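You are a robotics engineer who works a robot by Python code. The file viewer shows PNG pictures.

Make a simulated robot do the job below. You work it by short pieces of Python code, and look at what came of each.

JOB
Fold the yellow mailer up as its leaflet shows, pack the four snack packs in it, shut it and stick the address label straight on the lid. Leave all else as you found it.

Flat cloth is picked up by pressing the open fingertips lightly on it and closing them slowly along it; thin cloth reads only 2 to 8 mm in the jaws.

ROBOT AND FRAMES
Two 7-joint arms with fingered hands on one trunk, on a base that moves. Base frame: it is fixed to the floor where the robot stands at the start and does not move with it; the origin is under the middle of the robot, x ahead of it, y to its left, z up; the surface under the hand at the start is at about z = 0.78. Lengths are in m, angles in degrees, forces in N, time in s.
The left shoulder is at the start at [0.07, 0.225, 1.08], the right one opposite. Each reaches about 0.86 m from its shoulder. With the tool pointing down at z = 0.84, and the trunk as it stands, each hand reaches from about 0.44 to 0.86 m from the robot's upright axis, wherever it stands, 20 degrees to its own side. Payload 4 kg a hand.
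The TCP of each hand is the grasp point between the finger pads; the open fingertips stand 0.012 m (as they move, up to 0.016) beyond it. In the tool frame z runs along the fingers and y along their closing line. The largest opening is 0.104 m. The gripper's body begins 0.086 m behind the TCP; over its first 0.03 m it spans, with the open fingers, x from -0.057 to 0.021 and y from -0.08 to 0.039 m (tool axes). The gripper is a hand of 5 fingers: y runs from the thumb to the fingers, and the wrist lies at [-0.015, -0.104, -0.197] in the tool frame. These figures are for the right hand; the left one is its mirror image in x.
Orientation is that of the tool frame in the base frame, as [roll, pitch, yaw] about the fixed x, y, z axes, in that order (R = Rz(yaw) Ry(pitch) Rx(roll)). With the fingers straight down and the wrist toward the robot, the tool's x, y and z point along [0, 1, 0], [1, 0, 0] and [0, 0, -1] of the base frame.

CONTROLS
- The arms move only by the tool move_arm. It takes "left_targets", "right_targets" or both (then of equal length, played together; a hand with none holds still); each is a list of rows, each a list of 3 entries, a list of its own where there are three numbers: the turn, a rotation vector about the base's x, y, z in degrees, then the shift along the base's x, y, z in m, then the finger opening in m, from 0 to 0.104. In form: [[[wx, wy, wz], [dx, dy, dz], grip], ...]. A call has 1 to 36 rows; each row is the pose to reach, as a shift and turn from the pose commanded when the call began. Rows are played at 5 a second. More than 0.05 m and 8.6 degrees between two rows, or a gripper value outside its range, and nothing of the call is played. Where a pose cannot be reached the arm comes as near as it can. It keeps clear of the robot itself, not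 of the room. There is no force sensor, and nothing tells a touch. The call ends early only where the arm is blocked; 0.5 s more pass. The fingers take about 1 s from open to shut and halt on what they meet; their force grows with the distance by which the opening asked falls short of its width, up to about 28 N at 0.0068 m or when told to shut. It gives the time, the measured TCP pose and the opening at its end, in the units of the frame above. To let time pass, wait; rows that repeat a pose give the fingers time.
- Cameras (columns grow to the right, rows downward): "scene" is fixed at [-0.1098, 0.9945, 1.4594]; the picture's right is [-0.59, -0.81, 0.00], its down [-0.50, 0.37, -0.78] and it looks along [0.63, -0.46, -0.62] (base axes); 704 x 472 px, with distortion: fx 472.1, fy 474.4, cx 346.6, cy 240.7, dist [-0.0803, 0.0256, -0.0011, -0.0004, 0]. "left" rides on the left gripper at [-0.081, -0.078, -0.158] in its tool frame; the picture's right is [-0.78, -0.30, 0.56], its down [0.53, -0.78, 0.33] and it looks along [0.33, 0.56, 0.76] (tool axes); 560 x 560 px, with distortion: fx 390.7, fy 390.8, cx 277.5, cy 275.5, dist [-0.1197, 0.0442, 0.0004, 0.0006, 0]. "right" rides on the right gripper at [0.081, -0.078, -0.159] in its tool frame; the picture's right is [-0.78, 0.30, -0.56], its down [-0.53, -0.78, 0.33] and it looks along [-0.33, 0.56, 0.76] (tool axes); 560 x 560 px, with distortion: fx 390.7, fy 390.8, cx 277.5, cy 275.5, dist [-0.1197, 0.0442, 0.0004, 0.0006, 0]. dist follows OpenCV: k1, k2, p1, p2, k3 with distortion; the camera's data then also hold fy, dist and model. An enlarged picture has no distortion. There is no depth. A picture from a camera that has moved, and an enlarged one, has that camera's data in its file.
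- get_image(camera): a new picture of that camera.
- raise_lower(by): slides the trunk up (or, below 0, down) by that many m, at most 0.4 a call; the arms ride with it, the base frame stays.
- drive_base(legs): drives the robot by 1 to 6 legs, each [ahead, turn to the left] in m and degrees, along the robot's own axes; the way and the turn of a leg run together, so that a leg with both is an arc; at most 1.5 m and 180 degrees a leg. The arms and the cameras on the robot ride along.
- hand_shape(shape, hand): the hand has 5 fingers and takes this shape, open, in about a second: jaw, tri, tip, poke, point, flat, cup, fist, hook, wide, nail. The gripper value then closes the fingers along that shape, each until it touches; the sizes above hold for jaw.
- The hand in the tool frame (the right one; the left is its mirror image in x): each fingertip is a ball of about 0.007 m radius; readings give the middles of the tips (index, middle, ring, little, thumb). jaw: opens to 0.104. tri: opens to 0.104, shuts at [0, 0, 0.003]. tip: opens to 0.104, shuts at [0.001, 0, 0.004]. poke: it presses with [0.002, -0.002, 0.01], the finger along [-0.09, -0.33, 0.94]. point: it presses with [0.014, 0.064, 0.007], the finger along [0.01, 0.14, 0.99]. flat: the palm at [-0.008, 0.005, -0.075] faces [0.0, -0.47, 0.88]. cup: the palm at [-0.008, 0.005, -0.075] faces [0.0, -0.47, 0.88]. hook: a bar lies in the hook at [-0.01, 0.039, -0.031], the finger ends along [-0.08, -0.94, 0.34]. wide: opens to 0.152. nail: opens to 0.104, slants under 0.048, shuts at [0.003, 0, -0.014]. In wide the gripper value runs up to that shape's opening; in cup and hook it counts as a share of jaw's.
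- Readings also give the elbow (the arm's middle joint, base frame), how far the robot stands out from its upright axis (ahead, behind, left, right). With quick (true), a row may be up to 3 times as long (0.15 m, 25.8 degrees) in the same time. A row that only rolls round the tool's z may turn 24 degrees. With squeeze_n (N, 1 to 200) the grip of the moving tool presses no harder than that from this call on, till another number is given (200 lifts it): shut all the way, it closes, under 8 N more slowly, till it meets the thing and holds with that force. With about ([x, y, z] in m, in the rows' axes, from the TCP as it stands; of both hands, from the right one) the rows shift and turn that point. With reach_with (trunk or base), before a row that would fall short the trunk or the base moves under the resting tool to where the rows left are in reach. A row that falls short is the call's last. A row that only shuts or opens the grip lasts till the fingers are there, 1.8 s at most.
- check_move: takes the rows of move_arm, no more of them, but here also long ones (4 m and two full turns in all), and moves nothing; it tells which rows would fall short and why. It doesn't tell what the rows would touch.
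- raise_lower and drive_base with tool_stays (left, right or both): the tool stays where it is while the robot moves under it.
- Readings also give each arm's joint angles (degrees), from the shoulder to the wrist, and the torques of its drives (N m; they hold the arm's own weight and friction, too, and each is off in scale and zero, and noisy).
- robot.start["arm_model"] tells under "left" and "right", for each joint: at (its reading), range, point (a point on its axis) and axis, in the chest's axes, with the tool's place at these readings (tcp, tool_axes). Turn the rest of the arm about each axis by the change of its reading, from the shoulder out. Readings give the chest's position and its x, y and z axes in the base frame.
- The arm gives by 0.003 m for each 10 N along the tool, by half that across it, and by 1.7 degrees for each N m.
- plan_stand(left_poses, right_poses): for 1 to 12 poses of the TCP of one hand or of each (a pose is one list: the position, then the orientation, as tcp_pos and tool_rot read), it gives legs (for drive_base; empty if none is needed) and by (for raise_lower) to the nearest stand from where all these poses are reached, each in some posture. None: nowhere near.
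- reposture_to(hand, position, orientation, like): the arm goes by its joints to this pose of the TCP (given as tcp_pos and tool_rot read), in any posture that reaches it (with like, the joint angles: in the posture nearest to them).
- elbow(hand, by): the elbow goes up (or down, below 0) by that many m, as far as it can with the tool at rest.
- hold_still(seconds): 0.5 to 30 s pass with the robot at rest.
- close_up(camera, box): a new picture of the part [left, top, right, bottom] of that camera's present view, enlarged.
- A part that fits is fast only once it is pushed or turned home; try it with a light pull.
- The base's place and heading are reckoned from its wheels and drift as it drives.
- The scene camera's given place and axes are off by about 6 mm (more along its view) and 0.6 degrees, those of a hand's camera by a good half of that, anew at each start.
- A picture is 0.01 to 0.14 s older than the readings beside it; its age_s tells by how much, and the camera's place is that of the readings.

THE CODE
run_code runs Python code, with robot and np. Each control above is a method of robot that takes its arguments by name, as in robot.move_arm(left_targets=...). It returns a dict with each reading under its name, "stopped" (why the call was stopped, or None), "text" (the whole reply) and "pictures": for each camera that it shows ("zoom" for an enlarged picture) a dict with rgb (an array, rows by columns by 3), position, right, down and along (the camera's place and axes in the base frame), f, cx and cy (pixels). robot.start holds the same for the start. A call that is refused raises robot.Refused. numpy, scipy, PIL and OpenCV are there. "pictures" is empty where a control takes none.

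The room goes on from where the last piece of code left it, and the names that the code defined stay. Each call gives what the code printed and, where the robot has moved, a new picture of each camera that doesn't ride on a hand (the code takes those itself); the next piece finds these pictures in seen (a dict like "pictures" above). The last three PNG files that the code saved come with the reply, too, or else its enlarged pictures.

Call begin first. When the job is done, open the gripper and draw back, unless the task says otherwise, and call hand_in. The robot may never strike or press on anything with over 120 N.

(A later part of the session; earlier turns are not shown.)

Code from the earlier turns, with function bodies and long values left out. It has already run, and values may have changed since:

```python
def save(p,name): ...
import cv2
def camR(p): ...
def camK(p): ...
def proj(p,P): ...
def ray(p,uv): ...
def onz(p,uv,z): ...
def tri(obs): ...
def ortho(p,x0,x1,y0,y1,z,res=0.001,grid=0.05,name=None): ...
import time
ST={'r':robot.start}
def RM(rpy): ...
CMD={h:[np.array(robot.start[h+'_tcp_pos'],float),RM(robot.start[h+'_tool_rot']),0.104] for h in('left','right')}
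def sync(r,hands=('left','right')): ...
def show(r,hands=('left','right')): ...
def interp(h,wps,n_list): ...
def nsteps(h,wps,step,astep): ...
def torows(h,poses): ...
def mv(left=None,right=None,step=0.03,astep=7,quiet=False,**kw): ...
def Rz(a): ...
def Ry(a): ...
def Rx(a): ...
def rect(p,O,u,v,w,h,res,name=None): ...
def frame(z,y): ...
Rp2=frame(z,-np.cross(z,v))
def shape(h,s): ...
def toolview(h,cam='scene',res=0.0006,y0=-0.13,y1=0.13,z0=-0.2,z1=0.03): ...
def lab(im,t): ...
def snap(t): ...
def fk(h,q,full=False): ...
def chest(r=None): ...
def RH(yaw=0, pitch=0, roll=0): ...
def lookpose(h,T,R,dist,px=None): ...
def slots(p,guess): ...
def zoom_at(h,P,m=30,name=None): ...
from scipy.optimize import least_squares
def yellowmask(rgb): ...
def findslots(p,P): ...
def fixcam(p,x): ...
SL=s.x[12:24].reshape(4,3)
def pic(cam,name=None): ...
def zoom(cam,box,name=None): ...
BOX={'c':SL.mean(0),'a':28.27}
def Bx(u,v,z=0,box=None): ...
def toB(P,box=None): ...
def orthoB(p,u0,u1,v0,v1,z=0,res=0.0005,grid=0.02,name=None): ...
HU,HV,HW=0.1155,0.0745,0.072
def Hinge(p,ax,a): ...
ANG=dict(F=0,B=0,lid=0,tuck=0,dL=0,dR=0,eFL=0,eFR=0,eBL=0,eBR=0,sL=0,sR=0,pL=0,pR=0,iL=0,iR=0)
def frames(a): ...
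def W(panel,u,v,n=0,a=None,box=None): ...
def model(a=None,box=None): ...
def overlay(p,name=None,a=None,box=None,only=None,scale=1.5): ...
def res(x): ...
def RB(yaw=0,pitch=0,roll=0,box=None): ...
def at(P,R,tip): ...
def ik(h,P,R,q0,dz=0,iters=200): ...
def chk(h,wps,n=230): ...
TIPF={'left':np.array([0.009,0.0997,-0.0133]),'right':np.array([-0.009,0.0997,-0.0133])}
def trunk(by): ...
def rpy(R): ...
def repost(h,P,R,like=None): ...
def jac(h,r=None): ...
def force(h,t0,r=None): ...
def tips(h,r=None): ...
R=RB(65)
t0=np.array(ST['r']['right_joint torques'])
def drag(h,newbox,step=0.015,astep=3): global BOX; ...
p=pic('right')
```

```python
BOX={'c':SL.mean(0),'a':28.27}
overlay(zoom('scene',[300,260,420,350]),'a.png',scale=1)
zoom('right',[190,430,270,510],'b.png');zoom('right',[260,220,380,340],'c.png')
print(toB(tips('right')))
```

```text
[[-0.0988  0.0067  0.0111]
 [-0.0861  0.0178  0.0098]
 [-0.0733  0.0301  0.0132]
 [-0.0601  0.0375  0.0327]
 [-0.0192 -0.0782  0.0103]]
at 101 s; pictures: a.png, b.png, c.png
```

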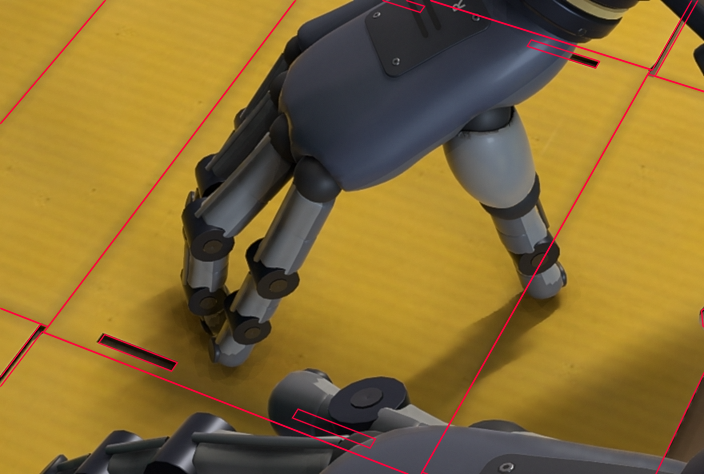

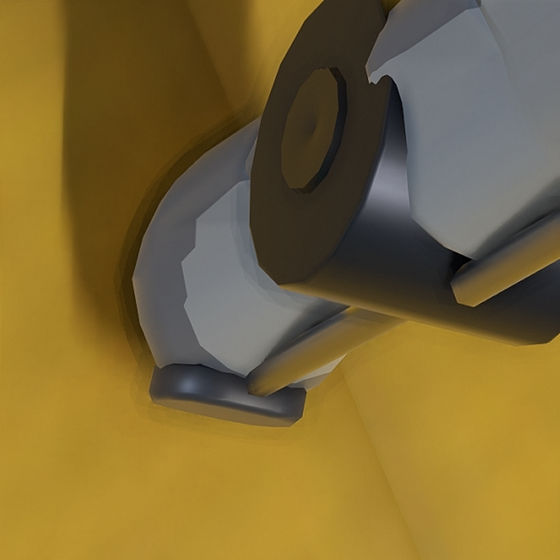

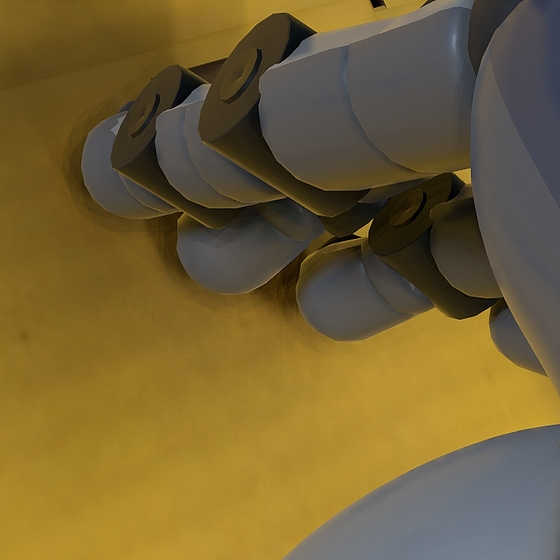

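```python
mv(right=(CMD['right'][0]+[0,0,0.06],None),quiet=True)
shape('right','flat'); print(ST['r']['right_fingertips'])
R=RB(50,10)
mv(right=(at(Bx(-0.02,0.04,0.04),R,TIPF['right']),R))
mv(right=(at(Bx(-0.02,0.04,0.014),R,TIPF['right']),R),step=0.006); t0=np.array(ST['r']['right_joint torques'])
for z in(0.011,0.009,0.007,0.005,0.003,0.001):
    r=mv(right=(at(Bx(-0.02,0.04,z),R,TIPF['right']),R),quiet=True); F=force('right',t0)
    print(z,np.round((r['right_tcp_pos']-CMD['right'][0])*1000,1),np.round(F,1),np.round((tips('right')[:,2]-BOX['c'][2])*1000,1),r['right_fingertips'][1])
    if F[2]>9: break
mv(right=(CMD['right'][0]+[-0.02,0,0],None),step=0.005)
overlay(zoom('scene',[180,190,500,440]),'b.png',scale=1);
```

```text
[[0.011, 0.0922, -0.0199], [-0.0107, 0.105, -0.0175], [-0.0322, 0.0909, -0.0164], [-0.0531, 0.0706, -0.0311], [0.049, 0.0513, -0.0441]]
right [0.4189 0.5168 0.7906] [170.1   0.1 168.3] gap 0.0 err [ 1.6  1.2 -0.8] q [  72   28 -112   78   61  -11   20]
right [0.4175 0.516  0.7642] [170.1   0.1 168.3] gap 0.0 err [ 0.2  0.4 -1.2] q [  69   26 -113   74   61   -9   19]
0.011 [-0.2 -0.6 -0.1] [-1.2 -1.2  1.1] [15.9 12.7 21.  26.1 37. ] [-0.0096, 0.1031, -0.0148]
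0.009 [ 0.2 -0.6  1. ] [-1.2 -2.6  1.5] [15.  11.8 20.  25.1 36.2] [-0.0096, 0.1031, -0.0148]
0.007 [-1.5 -0.7 -0.5] [-0.4 -2.2  1.3] [11.5  8.3 16.5 21.6 32.7] [-0.0096, 0.1031, -0.0148]
0.005 [-0.9 -0.  -0.5] [ 0.  -0.3  0.7] [ 9.7  7.9 14.7 19.7 30.8] [-0.01, 0.1036, -0.0161]
0.003 [-0.8 -0.5 -0.3] [-1.3 -2.   2.5] [ 8.   7.  13.1 18.1 29. ] [-0.011, 0.1042, -0.0167]
0.001 [0.2 1.9 1.3] [-0.9 -2.   4.2] [ 8.   6.7 12.9 17.8 28.7] [-0.0099, 0.1045, -0.0166]
right [0.399  0.5165 0.7524] [170.    0.  168.2] gap 0.0 err [ 1.7  0.9 -0. ] q [  63   27 -105   76   52  -13   21]
at 112 s; pictures: scene, b.png
```

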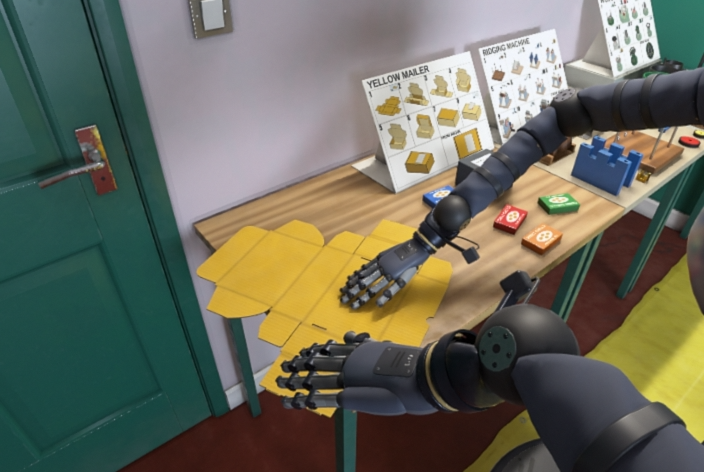

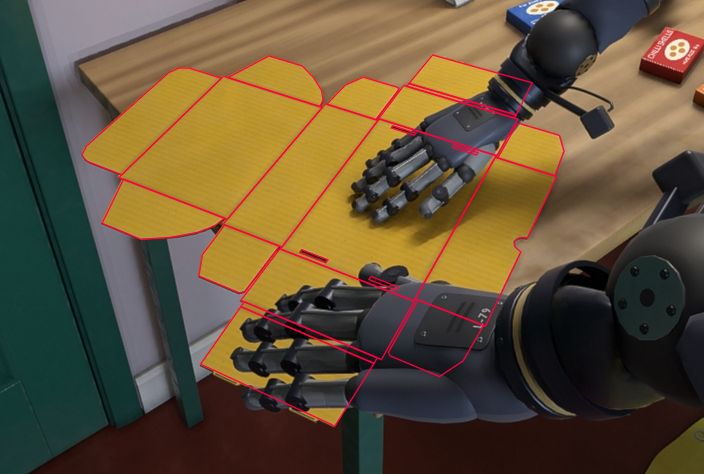

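```python
for k in range(4):
    r=mv(right=(CMD['right'][0]+[0,0,-0.002],None),quiet=True); F=force('right',t0)
    print(np.round((r['right_tcp_pos']-CMD['right'][0])*1000,1),np.round(F,1),np.round((tips('right')[:,2]-BOX['c'][2])*1000,1),r['right_fingertips'][1])
    if F[2]>12: break
mv(right=(CMD['right'][0]+[-0.02,0,0],None),step=0.005);print(force('right',t0))
overlay(zoom('scene',[180,190,500,440]),'b.png',scale=1);
```

```text
[-0.5 -0.  -0.2] [2.3 1.  0.9] [ 6.5  6.5  9.4 14.6 25.2] [-0.0107, 0.1057, -0.0198]
[-1.3  0.1 -0.1] [ 2.7  0.7 -0.3] [ 6.7  6.4  7.5 12.7 23.3] [-0.0095, 0.1084, -0.0211]
[-0.5 -0.3  2.3] [2.3 2.5 1.3] [10.8  7.2  8.2 12.3 23.8] [-0.0106, 0.1072, -0.0214]
[-0.1  0.2  2.7] [2.9 2.4 2.7] [ 9.9  6.8  7.3 11.2 22.5] [-0.0115, 0.1078, -0.0217]
right [0.3802 0.5166 0.7473] [168.9   0.1 167.8] gap 0.0 err [2.9 1.  2.9] q [ 57  28 -98  79  43 -16  24]
[7.3634 5.3782 1.9292]
at 116 s; pictures: scene, b.png
```

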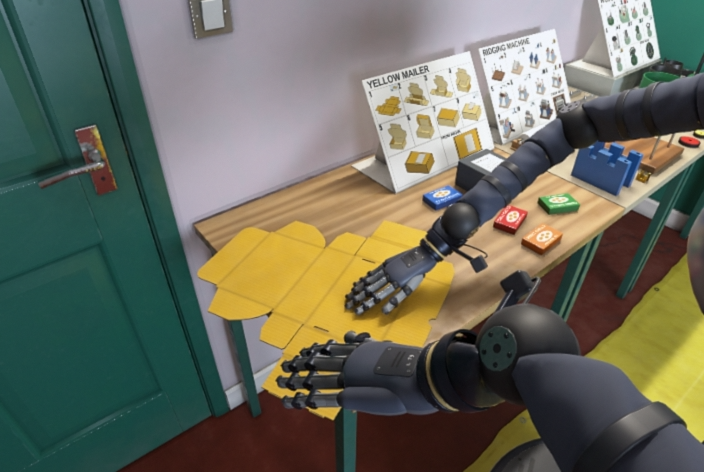

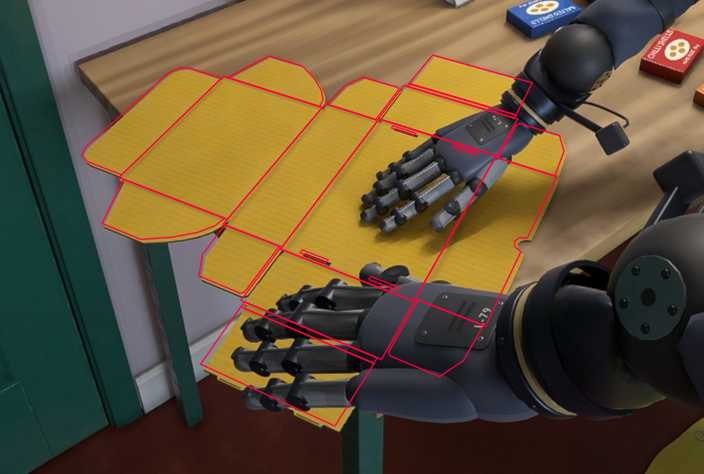

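```python
mv(right=(CMD['right'][0]+[0,0,0.05],None),quiet=True)
mv(right=([0.42,0.30,0.98],RH(20,5)))
shape('left','jaw'); mv(left=(None,None,0.045),quiet=True)
def Bd(u,v,z=0): return Bx(u,v,z)-Bx(0,0,0)
def fitbox(obs,a=None,z=None):
    # obs: list of (picture,(panel,u,v),(px,py))
    def f(x):
        b={'c':np.array([x[0],x[1],BOX['c'][2] if z is None else z]),'a':x[2]}
        return np.concatenate([proj(p,W(*k,a=a,box=b))-uv for p,k,uv in obs])
    s=least_squares(f,[BOX['c'][0],BOX['c'][1],BOX['a']],x_scale=[.001,.001,.3]); print('fit',s.x,np.round(s.fun,1))
    return {'c':np.array([s.x[0],s.x[1],BOX['c'][2] if z is None else z]),'a':s.x[2]}
Rpin=frame(Bd(np.sin(np.radians(60)),np.cos(np.radians(60))),[0,0,-1])
q,e=ik('left',Bx(-0.24,0,0),Rpin,np.array([80,60,-90,70,60,-40,-120.]));print(q,e)
q1,e=ik('left',Bx(-0.31,-0.06,0.14),Rpin,q);print(q1,e)
print(ST['r']['left_joint angles'],ST['r']['chest position'])
```

```text
right [0.418  0.2988 0.9812] [174.9  -0.4 136.6] gap 0.0 err [-2.  -1.2  1.2] q [ 69  71 -80 127  50 -53  46]
[  66.8558   44.7678 -123.9796   60.9512   20.9985   32.7436 -130.2558] 0.0063248181062842595
[  98.6883   68.9599 -141.6837   90.0368    2.4348   30.9798 -114.757 ] 0.0052323867966305015
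[104.4, 96.2, -114.8, 135.2, 49.0, -53.9, 52.6] [-0.1223, 0.2914, 1.2362]
at 122 s; pictures: scene
```

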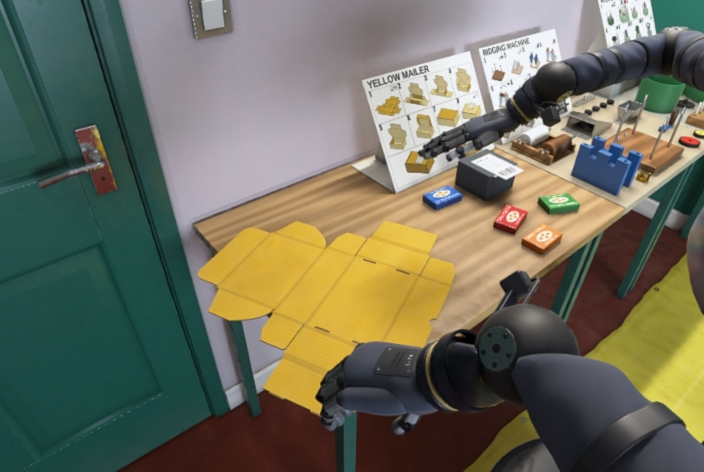

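```python
def silh(p,a,box,ss=2):
    H,Wd=p['rgb'].shape[:2]; m=np.zeros((H*ss,Wd*ss),np.uint8)
    for k,P in model(a,box).items():
        if k.startswith('slot'): continue
        uv=(proj(p,P)+0.5)*ss-0.5
        if np.isfinite(uv).all(): cv2.fillPoly(m,[np.round(uv*16).astype(np.int32)],255,cv2.LINE_AA,4)
    return cv2.resize(m,(Wd,H),interpolation=cv2.INTER_AREA).astype(np.float32)/255
def masks(p):
    hsv=cv2.cvtColor(np.ascontiguousarray(p['rgb']),cv2.COLOR_RGB2HSV).astype(int)
    y=(hsv[...,0]>=19)&(hsv[...,0]<=30)&(hsv[...,1]>160)&(hsv[...,2]>50)
    occ=((hsv[...,1]<60)&(hsv[...,2]<150))|((hsv[...,0]>100)&(hsv[...,0]<130)&(hsv[...,2]<150))|(hsv[...,2]<35)
    occ=cv2.dilate(cv2.morphologyEx(occ.astype(np.uint8),cv2.MORPH_OPEN,np.ones((4,4))),np.ones((5,5)))>0
    return y.astype(np.float32),(~occ).astype(np.float32)
def fitsil(ps,keys=(),pose=True,blurs=(6,2),apply=True):
    global BOX
    x=np.r_[BOX['c'][:2]*1000,BOX['a'],[ANG[k] for k in keys]];x0=x.copy()
    M=[masks(p) for p in ps]
    def un(x):
        xx=x if pose else np.r_[x0[:3],x[3:]]
        return dict(ANG,**dict(zip(keys,xx[3:]))),{'c':np.array([xx[0]/1000,xx[1]/1000,BOX['c'][2]]),'a':xx[2]}
    for bl in blurs:
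        def f(x):
            a,b=un(x); st=max(1,bl//2+1)
            return np.concatenate([cv2.GaussianBlur((silh(p,a,b)-y)*w,(0,0),bl)[::st,::st].ravel() for p,(y,w) in zip(ps,M)])
        for it in range(7):
            r0=f(x); st=np.r_[0.7,0.7,0.25,[1.0]*len(keys)]*(bl/3+0.3)
            J=np.array([(f(x+np.eye(len(x))[i]*st[i])-f(x-np.eye(len(x))[i]*st[i]))/(2*st[i]) if (pose or i>2) else 0*r0 for i in range(len(x))]).T
            d=-np.linalg.solve(J.T@J+np.eye(len(x))*0.02,J.T@r0); x=x+np.clip(d,-12,12)
            if np.abs(d).max()<0.15: break
    a,b=un(x); print('box',b['c'],round(b['a'],2),{k:round(a[k],1) for k in keys},'res',round(float((r0**2).sum()),1))
    if apply: BOX=b; ANG.update(a)
    return a,b
repost('left',Bx(-0.33,-0.07,0.12),Rpin,like=q1)
p=zoom('scene',[180,190,500,440]); t=time.time(); fitsil([p]); print(time.time()-t); overlay(p,'a.png',scale=1)
overlay(pic('left'),'b.png',scale=1);
```

```text
left [0.2024 0.8299 0.9032] [ -90.    -0.1 -121.7] gap 0.0435 err [0.5 1.3 1.3] q [  85   71 -129   85   -1   34 -116]
box [0.4132 0.5711 0.7819] 28.54 {} res 421.0
0.36321520805358887
at 126 s; pictures: scene, a.png, b.png
```

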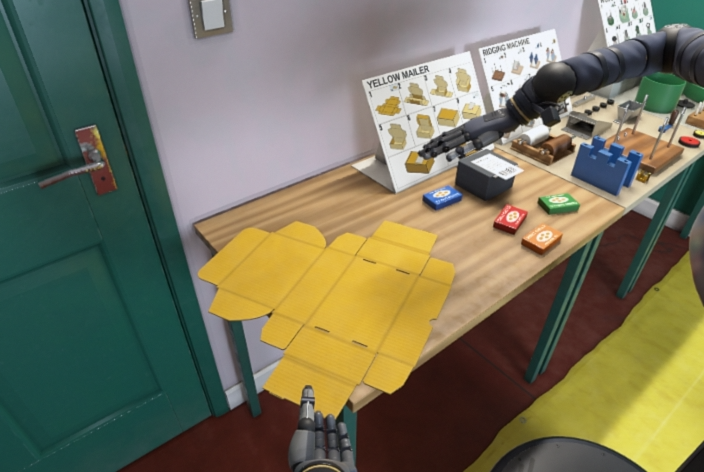

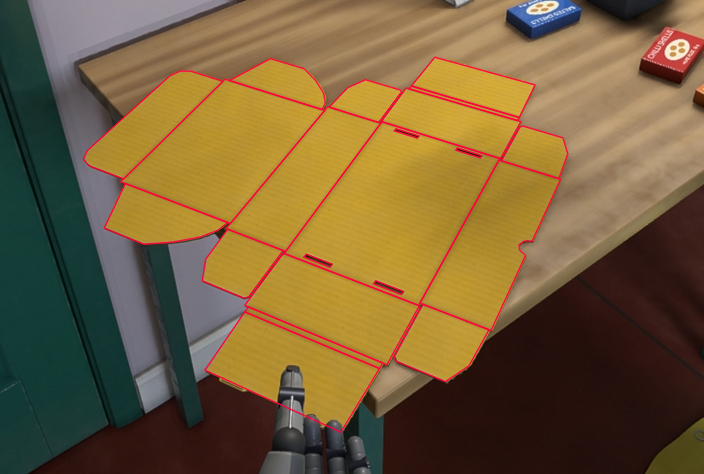

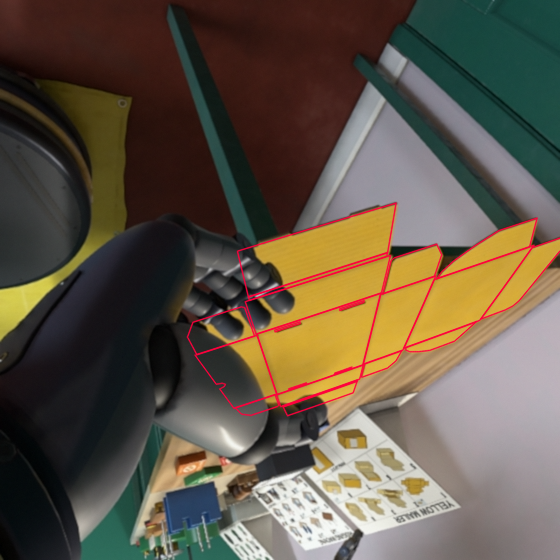

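```python
trunk(-0.08)
mv(left=[(Bx(-0.33,-0.05,0.04),Rpin),(Bx(-0.315,-0.04,0.0),Rpin),(Bx(-0.28,-0.02,-0.001),Rpin)],step=0.02)
overlay(zoom('left',[150,130,500,480]),'a.png',scale=1,only=['iL','sL'])
print(toB(tips('left')))
```

```text
chest [-0.123, 0.2924, 1.1605]
left [0.2625 0.8081 0.7794] [ -90.     0.  -121.7] gap 0.0435 err [ 0.6  0.6 -1.5] q [  73   60 -119   76    2   31 -117]
[[-0.2798 -0.0119 -0.0324]
 [-0.2713 -0.0266 -0.0318]
 [-0.2673 -0.0429 -0.0328]
 [-0.2696 -0.0613 -0.0339]
 [-0.2777 -0.0175  0.0272]]
at 129 s; pictures: scene, a.png
```

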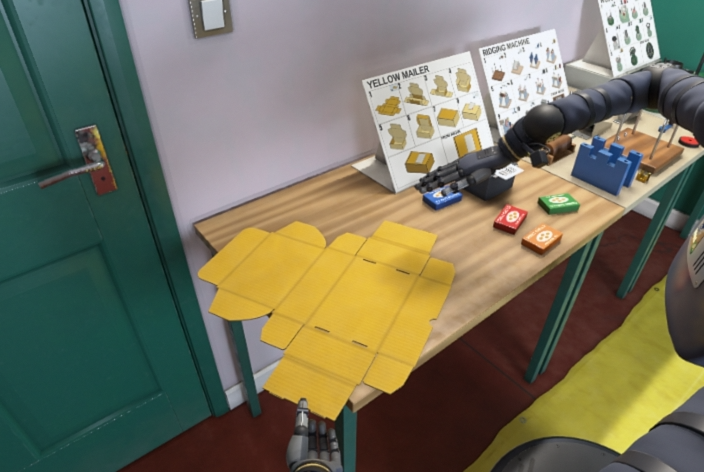

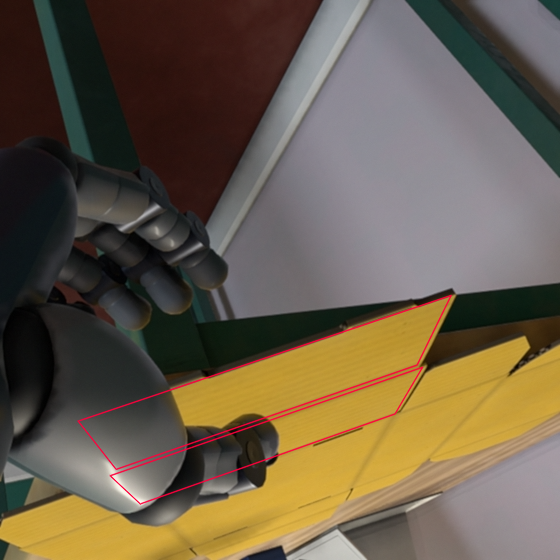

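```python
mv(left=(Bx(-0.243,0.005,0.0),Rpin),step=0.012)
mv(left=(None,None,0.0),squeeze_n=25)
print(toB(tips('left')))
nb={'c':np.array([0.350,0.612,0.7819]),'a':15.0}
drag('left',nb,step=0.01,astep=2)
p=zoom('scene',[180,190,500,470]); fitsil([p],blurs=(12,6,2)); overlay(p,'a.png',scale=1);
```

```text
left [0.3012 0.7876 0.7826] [ -90.     0.  -121.7] gap 0.0435 err [-0.3  0.7  0.7] q [  74   54 -119   75    2   28 -114]
left [0.3008 0.7873 0.782 ] [ -90.     0.  -121.7] gap 0.001 err [-0.7  0.4  0.1] q [  74   54 -119   75    2   28 -114]
[[-0.2437  0.0121 -0.0047]
 [-0.2345 -0.0026 -0.005 ]
 [-0.2292 -0.0181 -0.0052]
 [-0.2329 -0.0395 -0.0045]
 [-0.2412  0.006   0.0109]]
left [0.2927 0.8486 0.7812] [ -90.     0.3 -135.2] gap 0.0001 err [ 0.8  0.6 -0.7] q [  70   45 -120   42    0   60 -119]
box [0.3641 0.6134 0.7819] 17.26 {} res 726.9
at 135 s; pictures: scene, a.png
```

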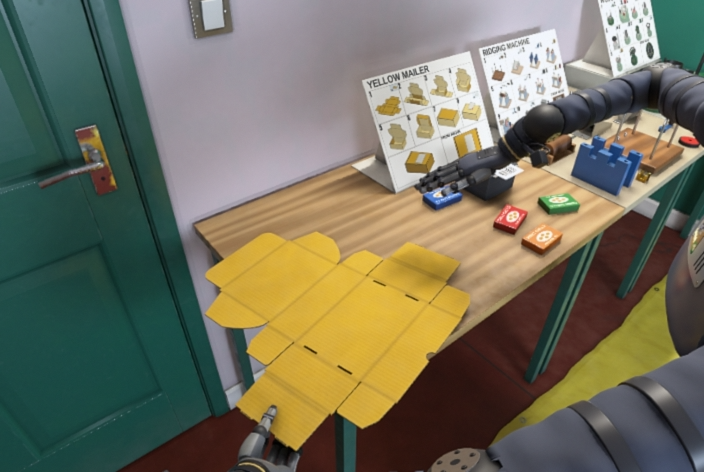

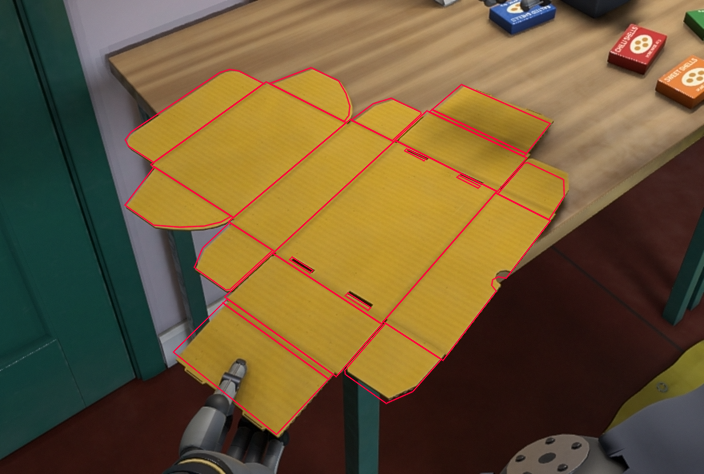

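```python
mv(left=(CMD['left'][0]+[-0.015,0,-0.002],None),step=0.006)
mv(left=(None,None,0.045),quiet=True)
P,R,g=CMD['left']; mv(left=(P+R.apply([0,0,-0.055]),None),step=0.015)
p=zoom('scene',[180,190,500,470]); fitsil([p],blurs=(12,6,2)); overlay(p,'a.png',scale=1);
mv(left=([0.17,0.86,0.93],None))
```

```text
left [0.2763 0.8484 0.7798] [ -90.     0.3 -135.1] gap 0.0001 err [-0.6  0.4 -0.1] q [  71   48 -120   46    0   59 -120]
left [0.2365 0.8881 0.7803] [ -90.     0.2 -135.3] gap 0.044 err [-1.7  1.   0.4] q [  68   49 -118   38   -1   68 -122]
box [0.345  0.6134 0.7819] 17.33 {} res 1357.7
left [0.169  0.861  0.9295] [ -90.2    0.4 -135. ] gap 0.044 err [-1.   1.  -0.5] q [  96   78 -122   80  -24   61 -101]
at 140 s; pictures: scene, a.png
```

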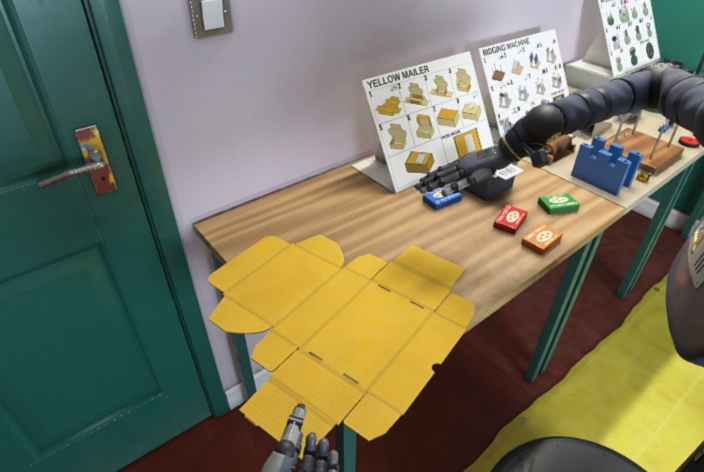

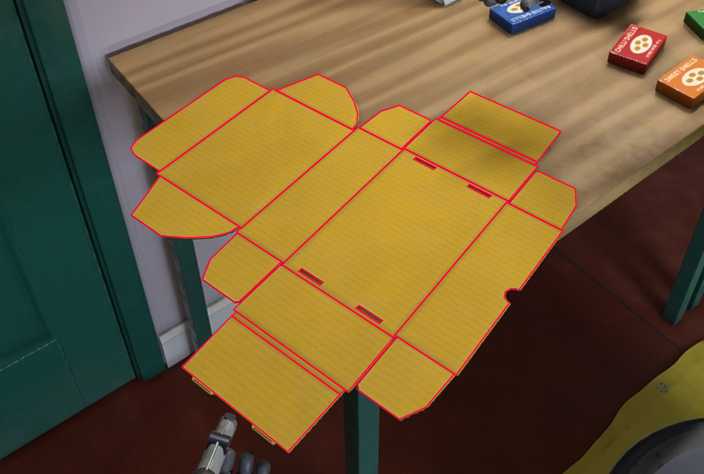

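```python
trunk(0.10)
shape('right','jaw')
Rh=RB(75)
mv(right=[(Bx(0.025,0.02,0.13),Rh),(Bx(0.025,0.02,0.025),Rh)])
mv(right=(Bx(0.025,0.02,0.009),Rh),step=0.005)
Rf=RB(-18,20)
def arcF(th,u=-0.03,r=0.055,off=0.008):
    t=np.radians(th); return Bx(u,-HV-r*np.cos(t)-off*np.sin(t),-0.001+r*np.sin(t)-off*np.cos(t))
Pa=at(Bx(-0.08,-0.18,0.06),Rf,TIPF['left'])
q,e=ik('left',Pa,Rf,np.array([90,80,-100,125,50,-50,50.]));print(q,e)
q2,e=ik('left',at(Bx(-0.03,-0.18,-0.022),Rf,TIPF['left']),Rf,q);print(q2,e)
q2,e=ik('left',at(arcF(110),Rf,TIPF['left']),Rf,q);print(q2,e)
print(ST['r']['left_joint angles'],Pa)
```

```text
chest [-0.1245, 0.2907, 1.2637]
right [0.369  0.5965 0.8093] [ 180.    -0.3 -177.7] gap 0.0963 err [-2.5  1.   2.4] q [ 61  11 -88  61  80 -37 -21]
right [0.3702 0.5963 0.7945] [ 179.7   -0.2 -177.8] gap 0.0956 err [-1.3  0.8  3.6] q [ 59  10 -88  58  81 -36 -24]
[  44.7872   69.9456 -121.0925  122.4098  -59.3864  -47.6224  118.0677] 0.013735841026474337
[  35.7386   52.8027 -119.1187  107.3266  -59.285   -55.0122  120.8302] 0.001114226507110717
[  54.7234   53.4533 -117.2654  113.1411  -37.3288  -45.4615  110.1473] 0.002358265681901047
[97.8, 77.9, -123.9, 80.1, -23.1, 60.5, -101.5] [0.0601 0.6282 0.7953]
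at 148 s; pictures: scene
```

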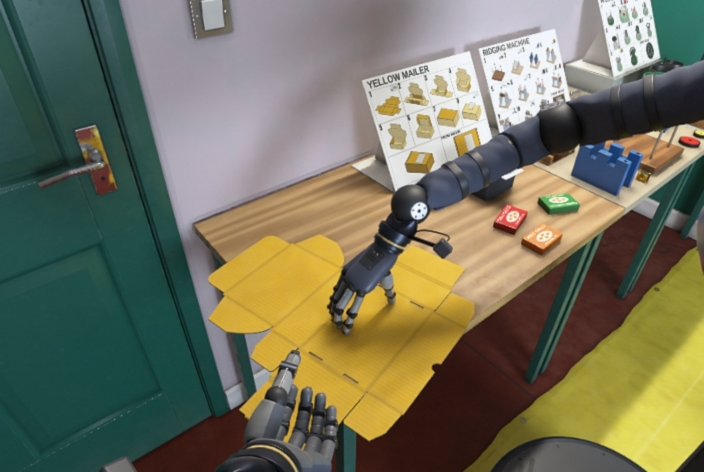

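```python
Pb=at(Bx(-0.14,-0.18,0.15),Rf,TIPF['left'])
qb,e=ik('left',Pb,Rf,q);print(qb,e,Pb)
repost('left',Pb,Rf,like=qb)
shape('left','flat');print(ST['r']['left_fingertips'])
chk('left',[(at(Bx(-0.05,-0.185,0.05),Rf,TIPF['left']),Rf),(at(Bx(-0.03,-0.18,-0.022),Rf,TIPF['left']),Rf)]+[(at(arcF(t),Rf,TIPF['left']),Rf) for t in(0,45,90,130)])
```

```text
[  50.5345   92.7521 -113.7902  133.3007  -59.5164  -28.7412  118.5281] 0.0018057056680178777 [0.0422 0.6854 0.8853]
left [0.0421 0.6848 0.8858] [160.2   0.1  89.2] gap 0.044 err [-0.1 -0.6  0.5] q [  74   92 -138  132  -60  -28  118]
[[-0.0115, 0.0947, -0.0231], [0.0111, 0.0984, -0.0135], [0.0334, 0.0935, -0.021], [0.0525, 0.0702, -0.0303], [-0.0436, 0.0535, -0.0456]]
left every row is in reach
at 156 s; pictures: scene
```

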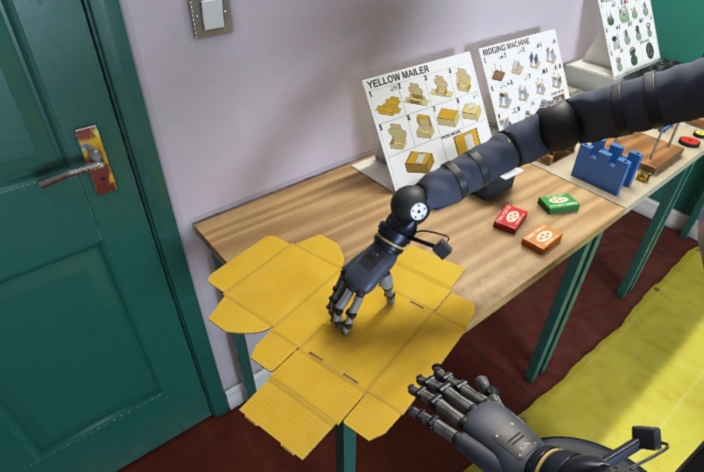

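```python
tl=np.array([0.010,0.099,-0.0135])
LF=lambda P:(at(P,Rf,tl),Rf)
mv(left=[LF(Bx(-0.05,-0.185,0.05)),LF(Bx(-0.035,-0.18,-0.028))])
mv(left=[LF(Bx(-0.035,-0.13,-0.028))]+[LF(arcF(t,u=-0.035)) for t in range(0,51,10)],step=0.012)
SB=[200,200,520,470]
p=zoom('scene',SB); ANG['F']=50; fitsil([p],['F']); overlay(p,'a.png',scale=1);print(toB(tips('left')))
mv(left=[LF(arcF(t,u=-0.035)) for t in (35,20,5,-10)],step=0.012)
p=zoom('scene',SB); ANG['F']=20; fitsil([p],['F']); overlay(p,'b.png',scale=1);
```

```text
left [0.076  0.5841 0.707 ] [160.1   0.1  89.1] gap 0.0002 err [ 1.8 -0.1 -0.4] q [  35   52 -119  104  -61  -54  123]
left [0.1332 0.6026 0.7713] [160.4   0.2  89.4] gap 0.0002 err [-2.1 -0.7 -0. ] q [  46   56 -117  114  -47  -48  113]
box [0.3514 0.6118 0.7819] 17.04 {'F': np.float64(38.8)} res 1054.7
[[-0.0204 -0.1374  0.0401]
 [-0.037  -0.12    0.0402]
 [-0.0611 -0.1217  0.0424]
 [-0.0897 -0.1379  0.0481]
 [-0.0054 -0.1877  0.0521]]
left [0.1302 0.5982 0.7175] [160.1   0.   89.1] gap 0.0002 err [-0.7 -0.8  0.6] q [  42   50 -118  103  -53  -49  121]
box [0.3462 0.6147 0.7819] 16.63 {'F': np.float64(10.6)} res 1057.6
at 166 s; pictures: scene, a.png, b.png
```

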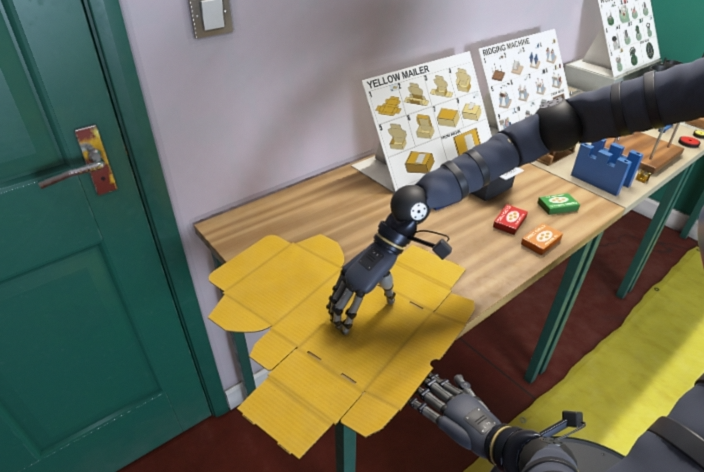

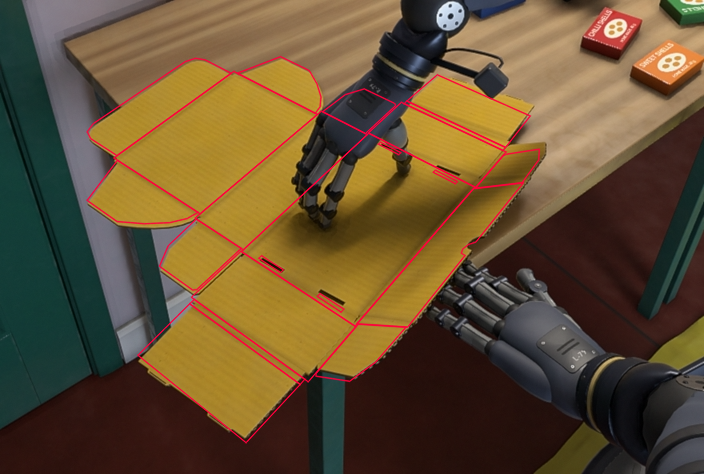

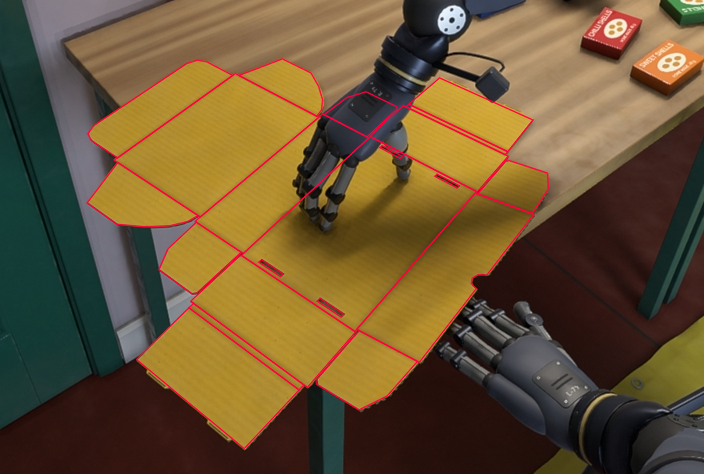

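```python
Rh=RB(85)
mv(right=[(CMD['right'][0]+[0,0,0.015],None),(Bx(0.0,0.002,0.022),Rh)],quiet=True)
mv(right=(Bx(0.0,0.002,0.0075),Rh),step=0.005);print(toB(tips('right')))
mv(left=[LF(arcF(t,u=-0.035)) for t in range(0,111,10)],step=0.012)
p=zoom('scene',SB); ANG['F']=105; fitsil([p],['F'],apply=False); overlay(p,'a.png',scale=1);print(toB(tips('left')));print(toB(tips('right')))
mv(left=[LF(arcF(t,u=-0.035)) for t in (95,80,65,50,40)],step=0.012)
p=zoom('scene',SB); ANG['F']=75; fitsil([p],['F']); overlay(p,'b.png',scale=1);
```

```text
right [0.3465 0.6173 0.7935] [ 179.3    0.  -168.1] gap 0.0955 err [-1.6  2.   4.1] q [ 58   5 -86  51  88 -40 -41]
[[-0.0613 -0.0014  0.0102]
 [-0.0604  0.0174  0.0075]
 [-0.0599  0.0337  0.0118]
 [-0.0552  0.0488  0.0312]
 [ 0.0569 -0.004   0.0101]]
left [0.1871 0.6191 0.789 ] [159.7   0.1  89.1] gap 0.0002 err [ 0.  -2.1  0.2] q [  53   54 -116  111  -39  -44  111]
box [0.3524 0.6198 0.7819] 15.66 {'F': np.float64(105.0)} res 682.0
[[-0.0147 -0.0774  0.0611]
 [-0.0325 -0.0607  0.0654]
 [-0.0567 -0.0623  0.0643]
 [-0.0846 -0.0785  0.0666]
 [-0.0002 -0.1282  0.0702]]
[[-0.0621  0.0009  0.0106]
 [-0.0619  0.0189  0.0084]
 [-0.0603  0.036   0.0124]
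 [-0.0554  0.0509  0.0318]
 [ 0.0532 -0.0037  0.0092]]
left [0.1311 0.604  0.7644] [159.9   0.2  89.2] gap 0.0002 err [ 0.1 -0.4  0.8] q [  46   55 -118  112  -49  -49  115]
box [0.3544 0.62   0.7819] 15.95 {'F': np.float64(71.3)} res 845.9
at 176 s; pictures: scene, a.png, b.png
```

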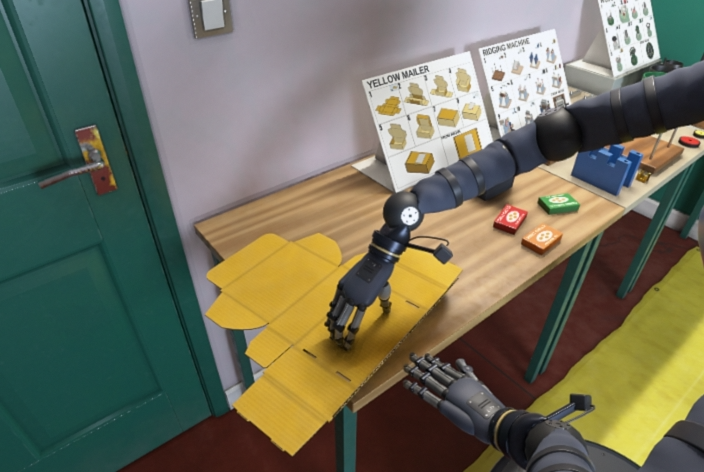

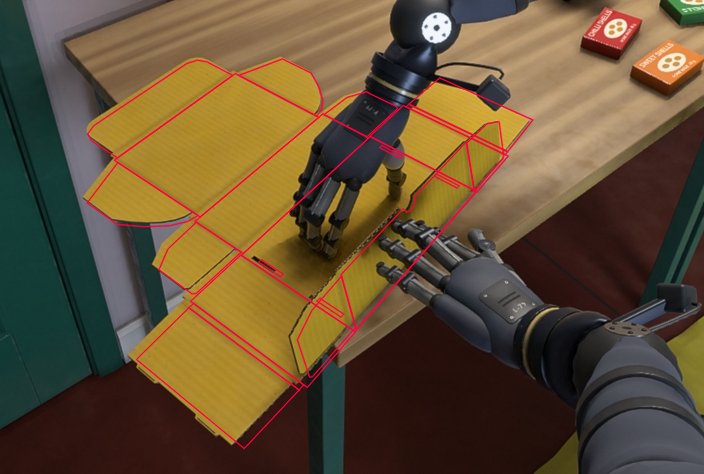

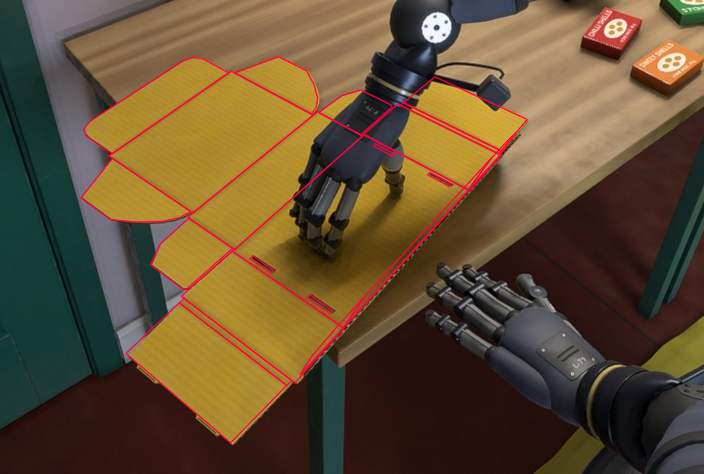

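```python
pl=zoom('left',[150,0,560,330]); pr=pic('right')
fitsil([p,pl,pr],['F'])
overlay(pl,'a.png');overlay(pr,'b.png');
```

```text
box [0.355  0.6209 0.7819] 16.08 {'F': np.float64(69.5)} res 3902.7
at 176 s; pictures: a.png, b.png
```

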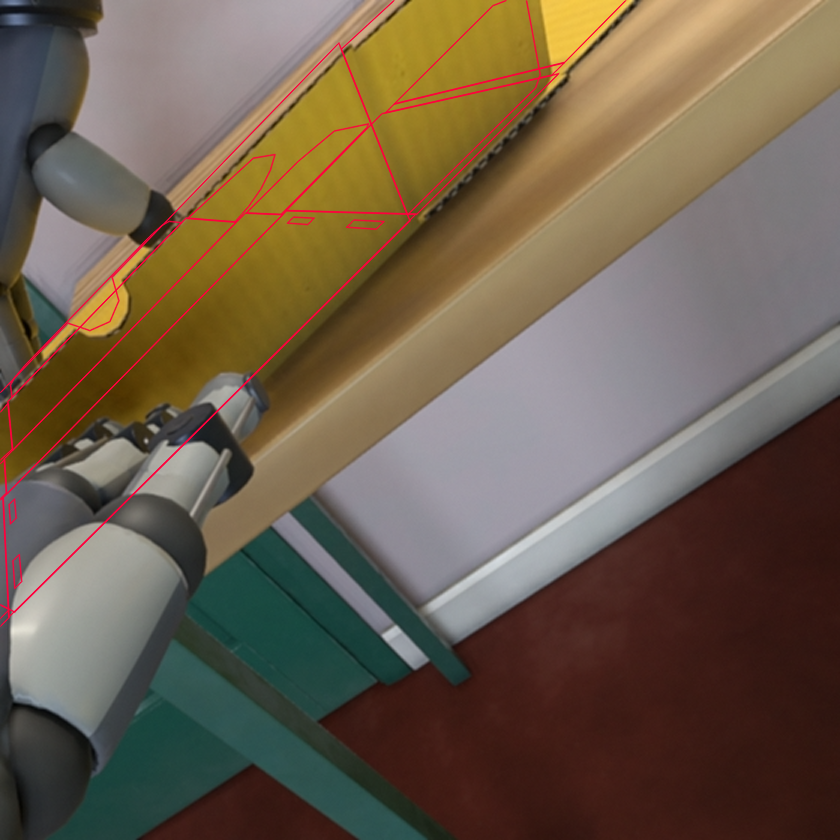

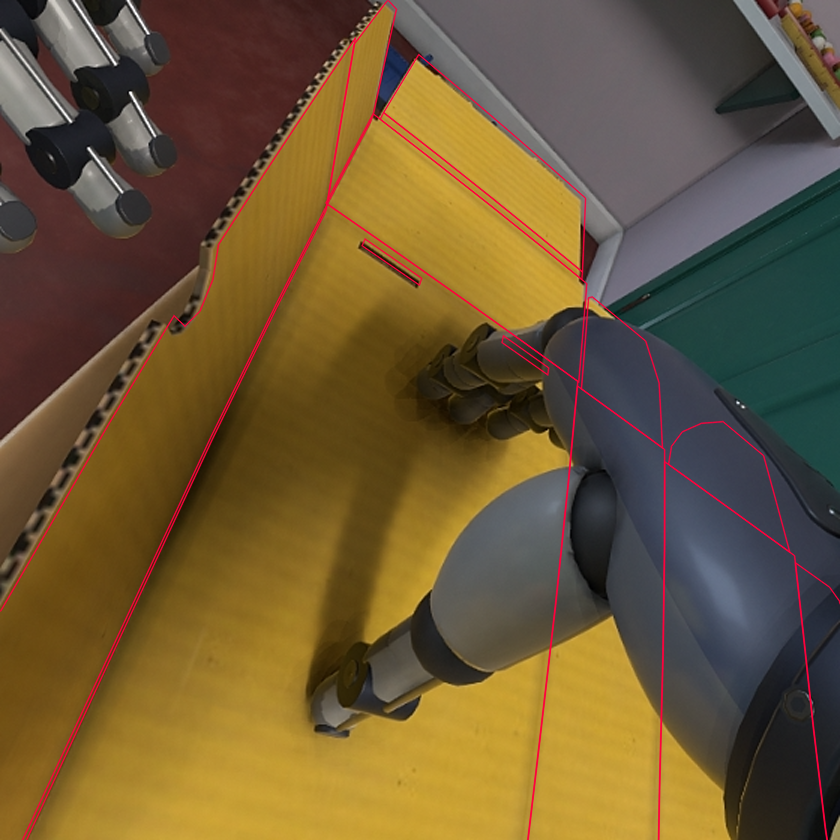

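```python
mv(right=(CMD['right'][0]+[0,0,-0.002],None))
mv(left=[LF(arcF(t,u=-0.02,r=0.05)) for t in range(50,121,10)],step=0.012)
pr=pic('right');p=zoom('scene',SB); ANG['F']=115; fitsil([p,pr],['F']); overlay(pr,'a.png',scale=1);print(toB(tips('left')))
mv(left=[LF(arcF(t,u=-0.02,r=0.05)) for t in (105,90,75,60)],step=0.012)
pr=pic('right');p=zoom('scene',SB); ANG['F']=85; fitsil([p,pr],['F']); overlay(pr,'b.png');overlay(p,'c.png',scale=1);
```

```text
right [0.3461 0.62   0.7927] [ 179.     0.2 -168.4] gap 0.1001 err [-2.   4.7  5.3] q [ 58   5 -86  51  88 -39 -41]
left [0.2043 0.6137 0.7829] [159.5   0.   89.1] gap 0.0002 err [-2.4 -1.8  1.2] q [  53   50 -115  108  -37  -44  111]
box [0.3549 0.6198 0.7819] 16.49 {'F': np.float64(116.6)} res 2774.5
[[-0.002  -0.0725  0.0553]
 [-0.0197 -0.0542  0.0579]
 [-0.0424 -0.0579  0.0579]
 [-0.0719 -0.0738  0.0608]
 [ 0.0126 -0.1232  0.0641]]
left [0.1582 0.601  0.7745] [159.9   0.1  89.3] gap 0.0002 err [-0.4  1.2  0.8] q [  49   53 -117  112  -43  -48  112]
box [0.3545 0.6204 0.7819] 16.63 {'F': np.float64(79.6)} res 2683.2
at 181 s; pictures: scene, a.png, b.png, c.png
```

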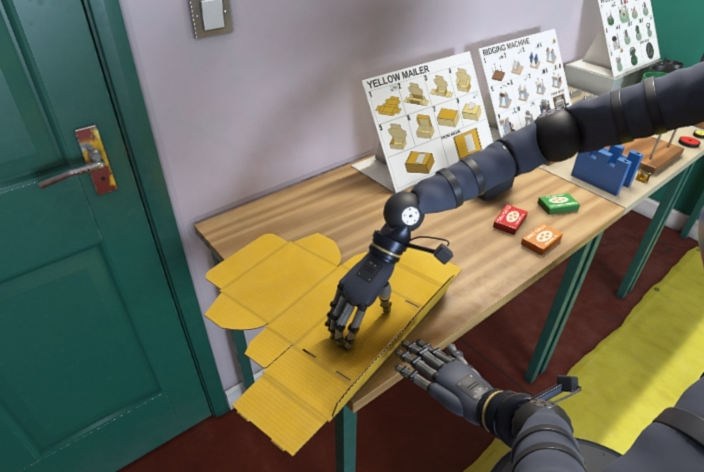

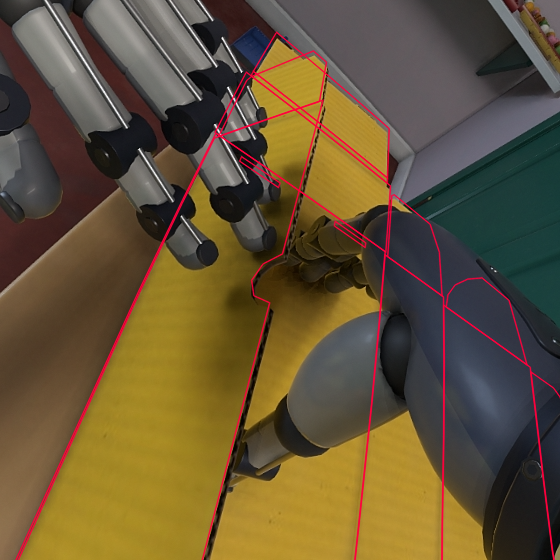

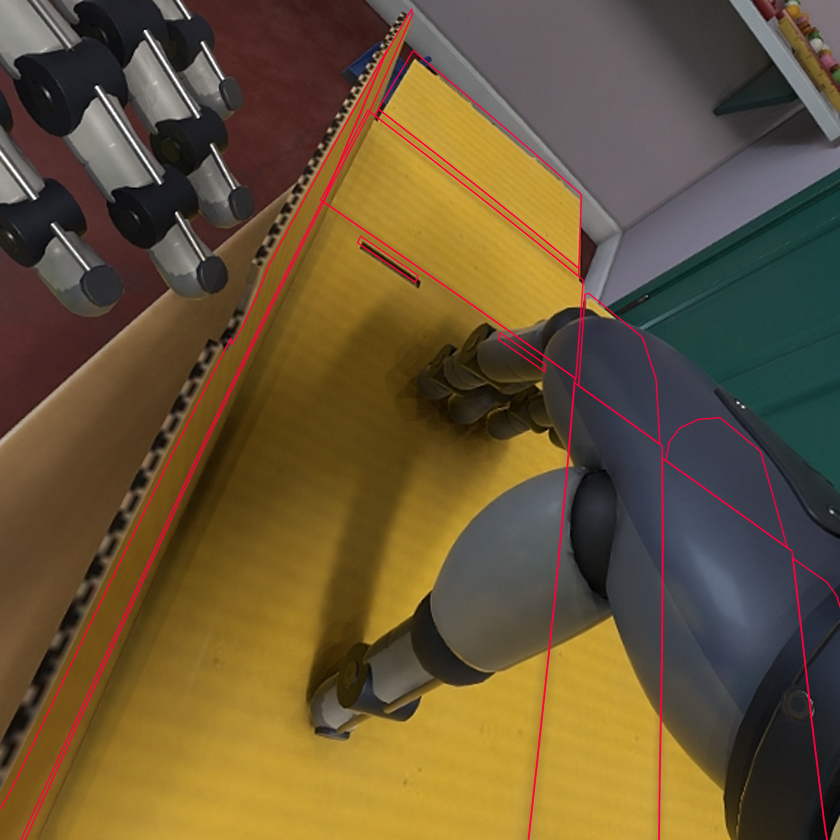

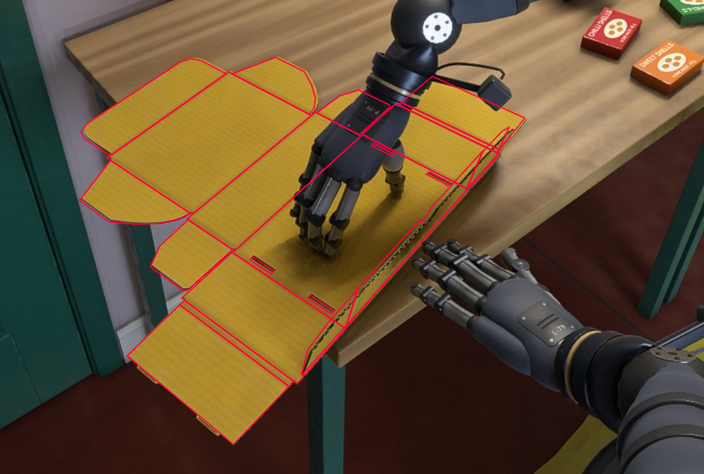

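```python
BOX={'c':np.array([0.3549,0.6205,0.7819]),'a':16.2}
mv(left=[LF(arcF(t,u=-0.02,r=0.05)) for t in list(range(70,131,10))+[132]],step=0.012)
pr=pic('right');ANG['F']=128; overlay(pr,'a.png',scale=1);print(toB(tips('left')))
mv(left=[LF(arcF(t,u=-0.02,r=0.05)) for t in (120,105,90,75,60)],step=0.012)
robot.hold_still(seconds=3)
pr=pic('right');p=zoom('scene',SB); ANG['F']=88; fitsil([p,pr],['F']); overlay(pr,'b.png');overlay(p,'c.png',scale=1);
```

```text
left [0.2144 0.6181 0.7788] [159.3   0.   89.1] gap 0.0002 err [-1.3  0.5  1.9] q [  53   49 -114  106  -37  -42  112]
[[-0.003  -0.0623  0.0514]
 [-0.0185 -0.0437  0.053 ]
 [-0.0429 -0.0476  0.0541]
 [-0.0723 -0.0636  0.0569]
 [ 0.0124 -0.1127  0.0601]]
left [0.1591 0.6006 0.7736] [159.9   0.2  89.2] gap 0.0002 err [ 0.5 -0.4 -0.1] q [  48   53 -116  112  -43  -48  112]
box [0.357  0.6211 0.7819] 16.6 {'F': np.float64(94.7)} res 3276.2
at 189 s; pictures: scene, a.png, b.png, c.png
```

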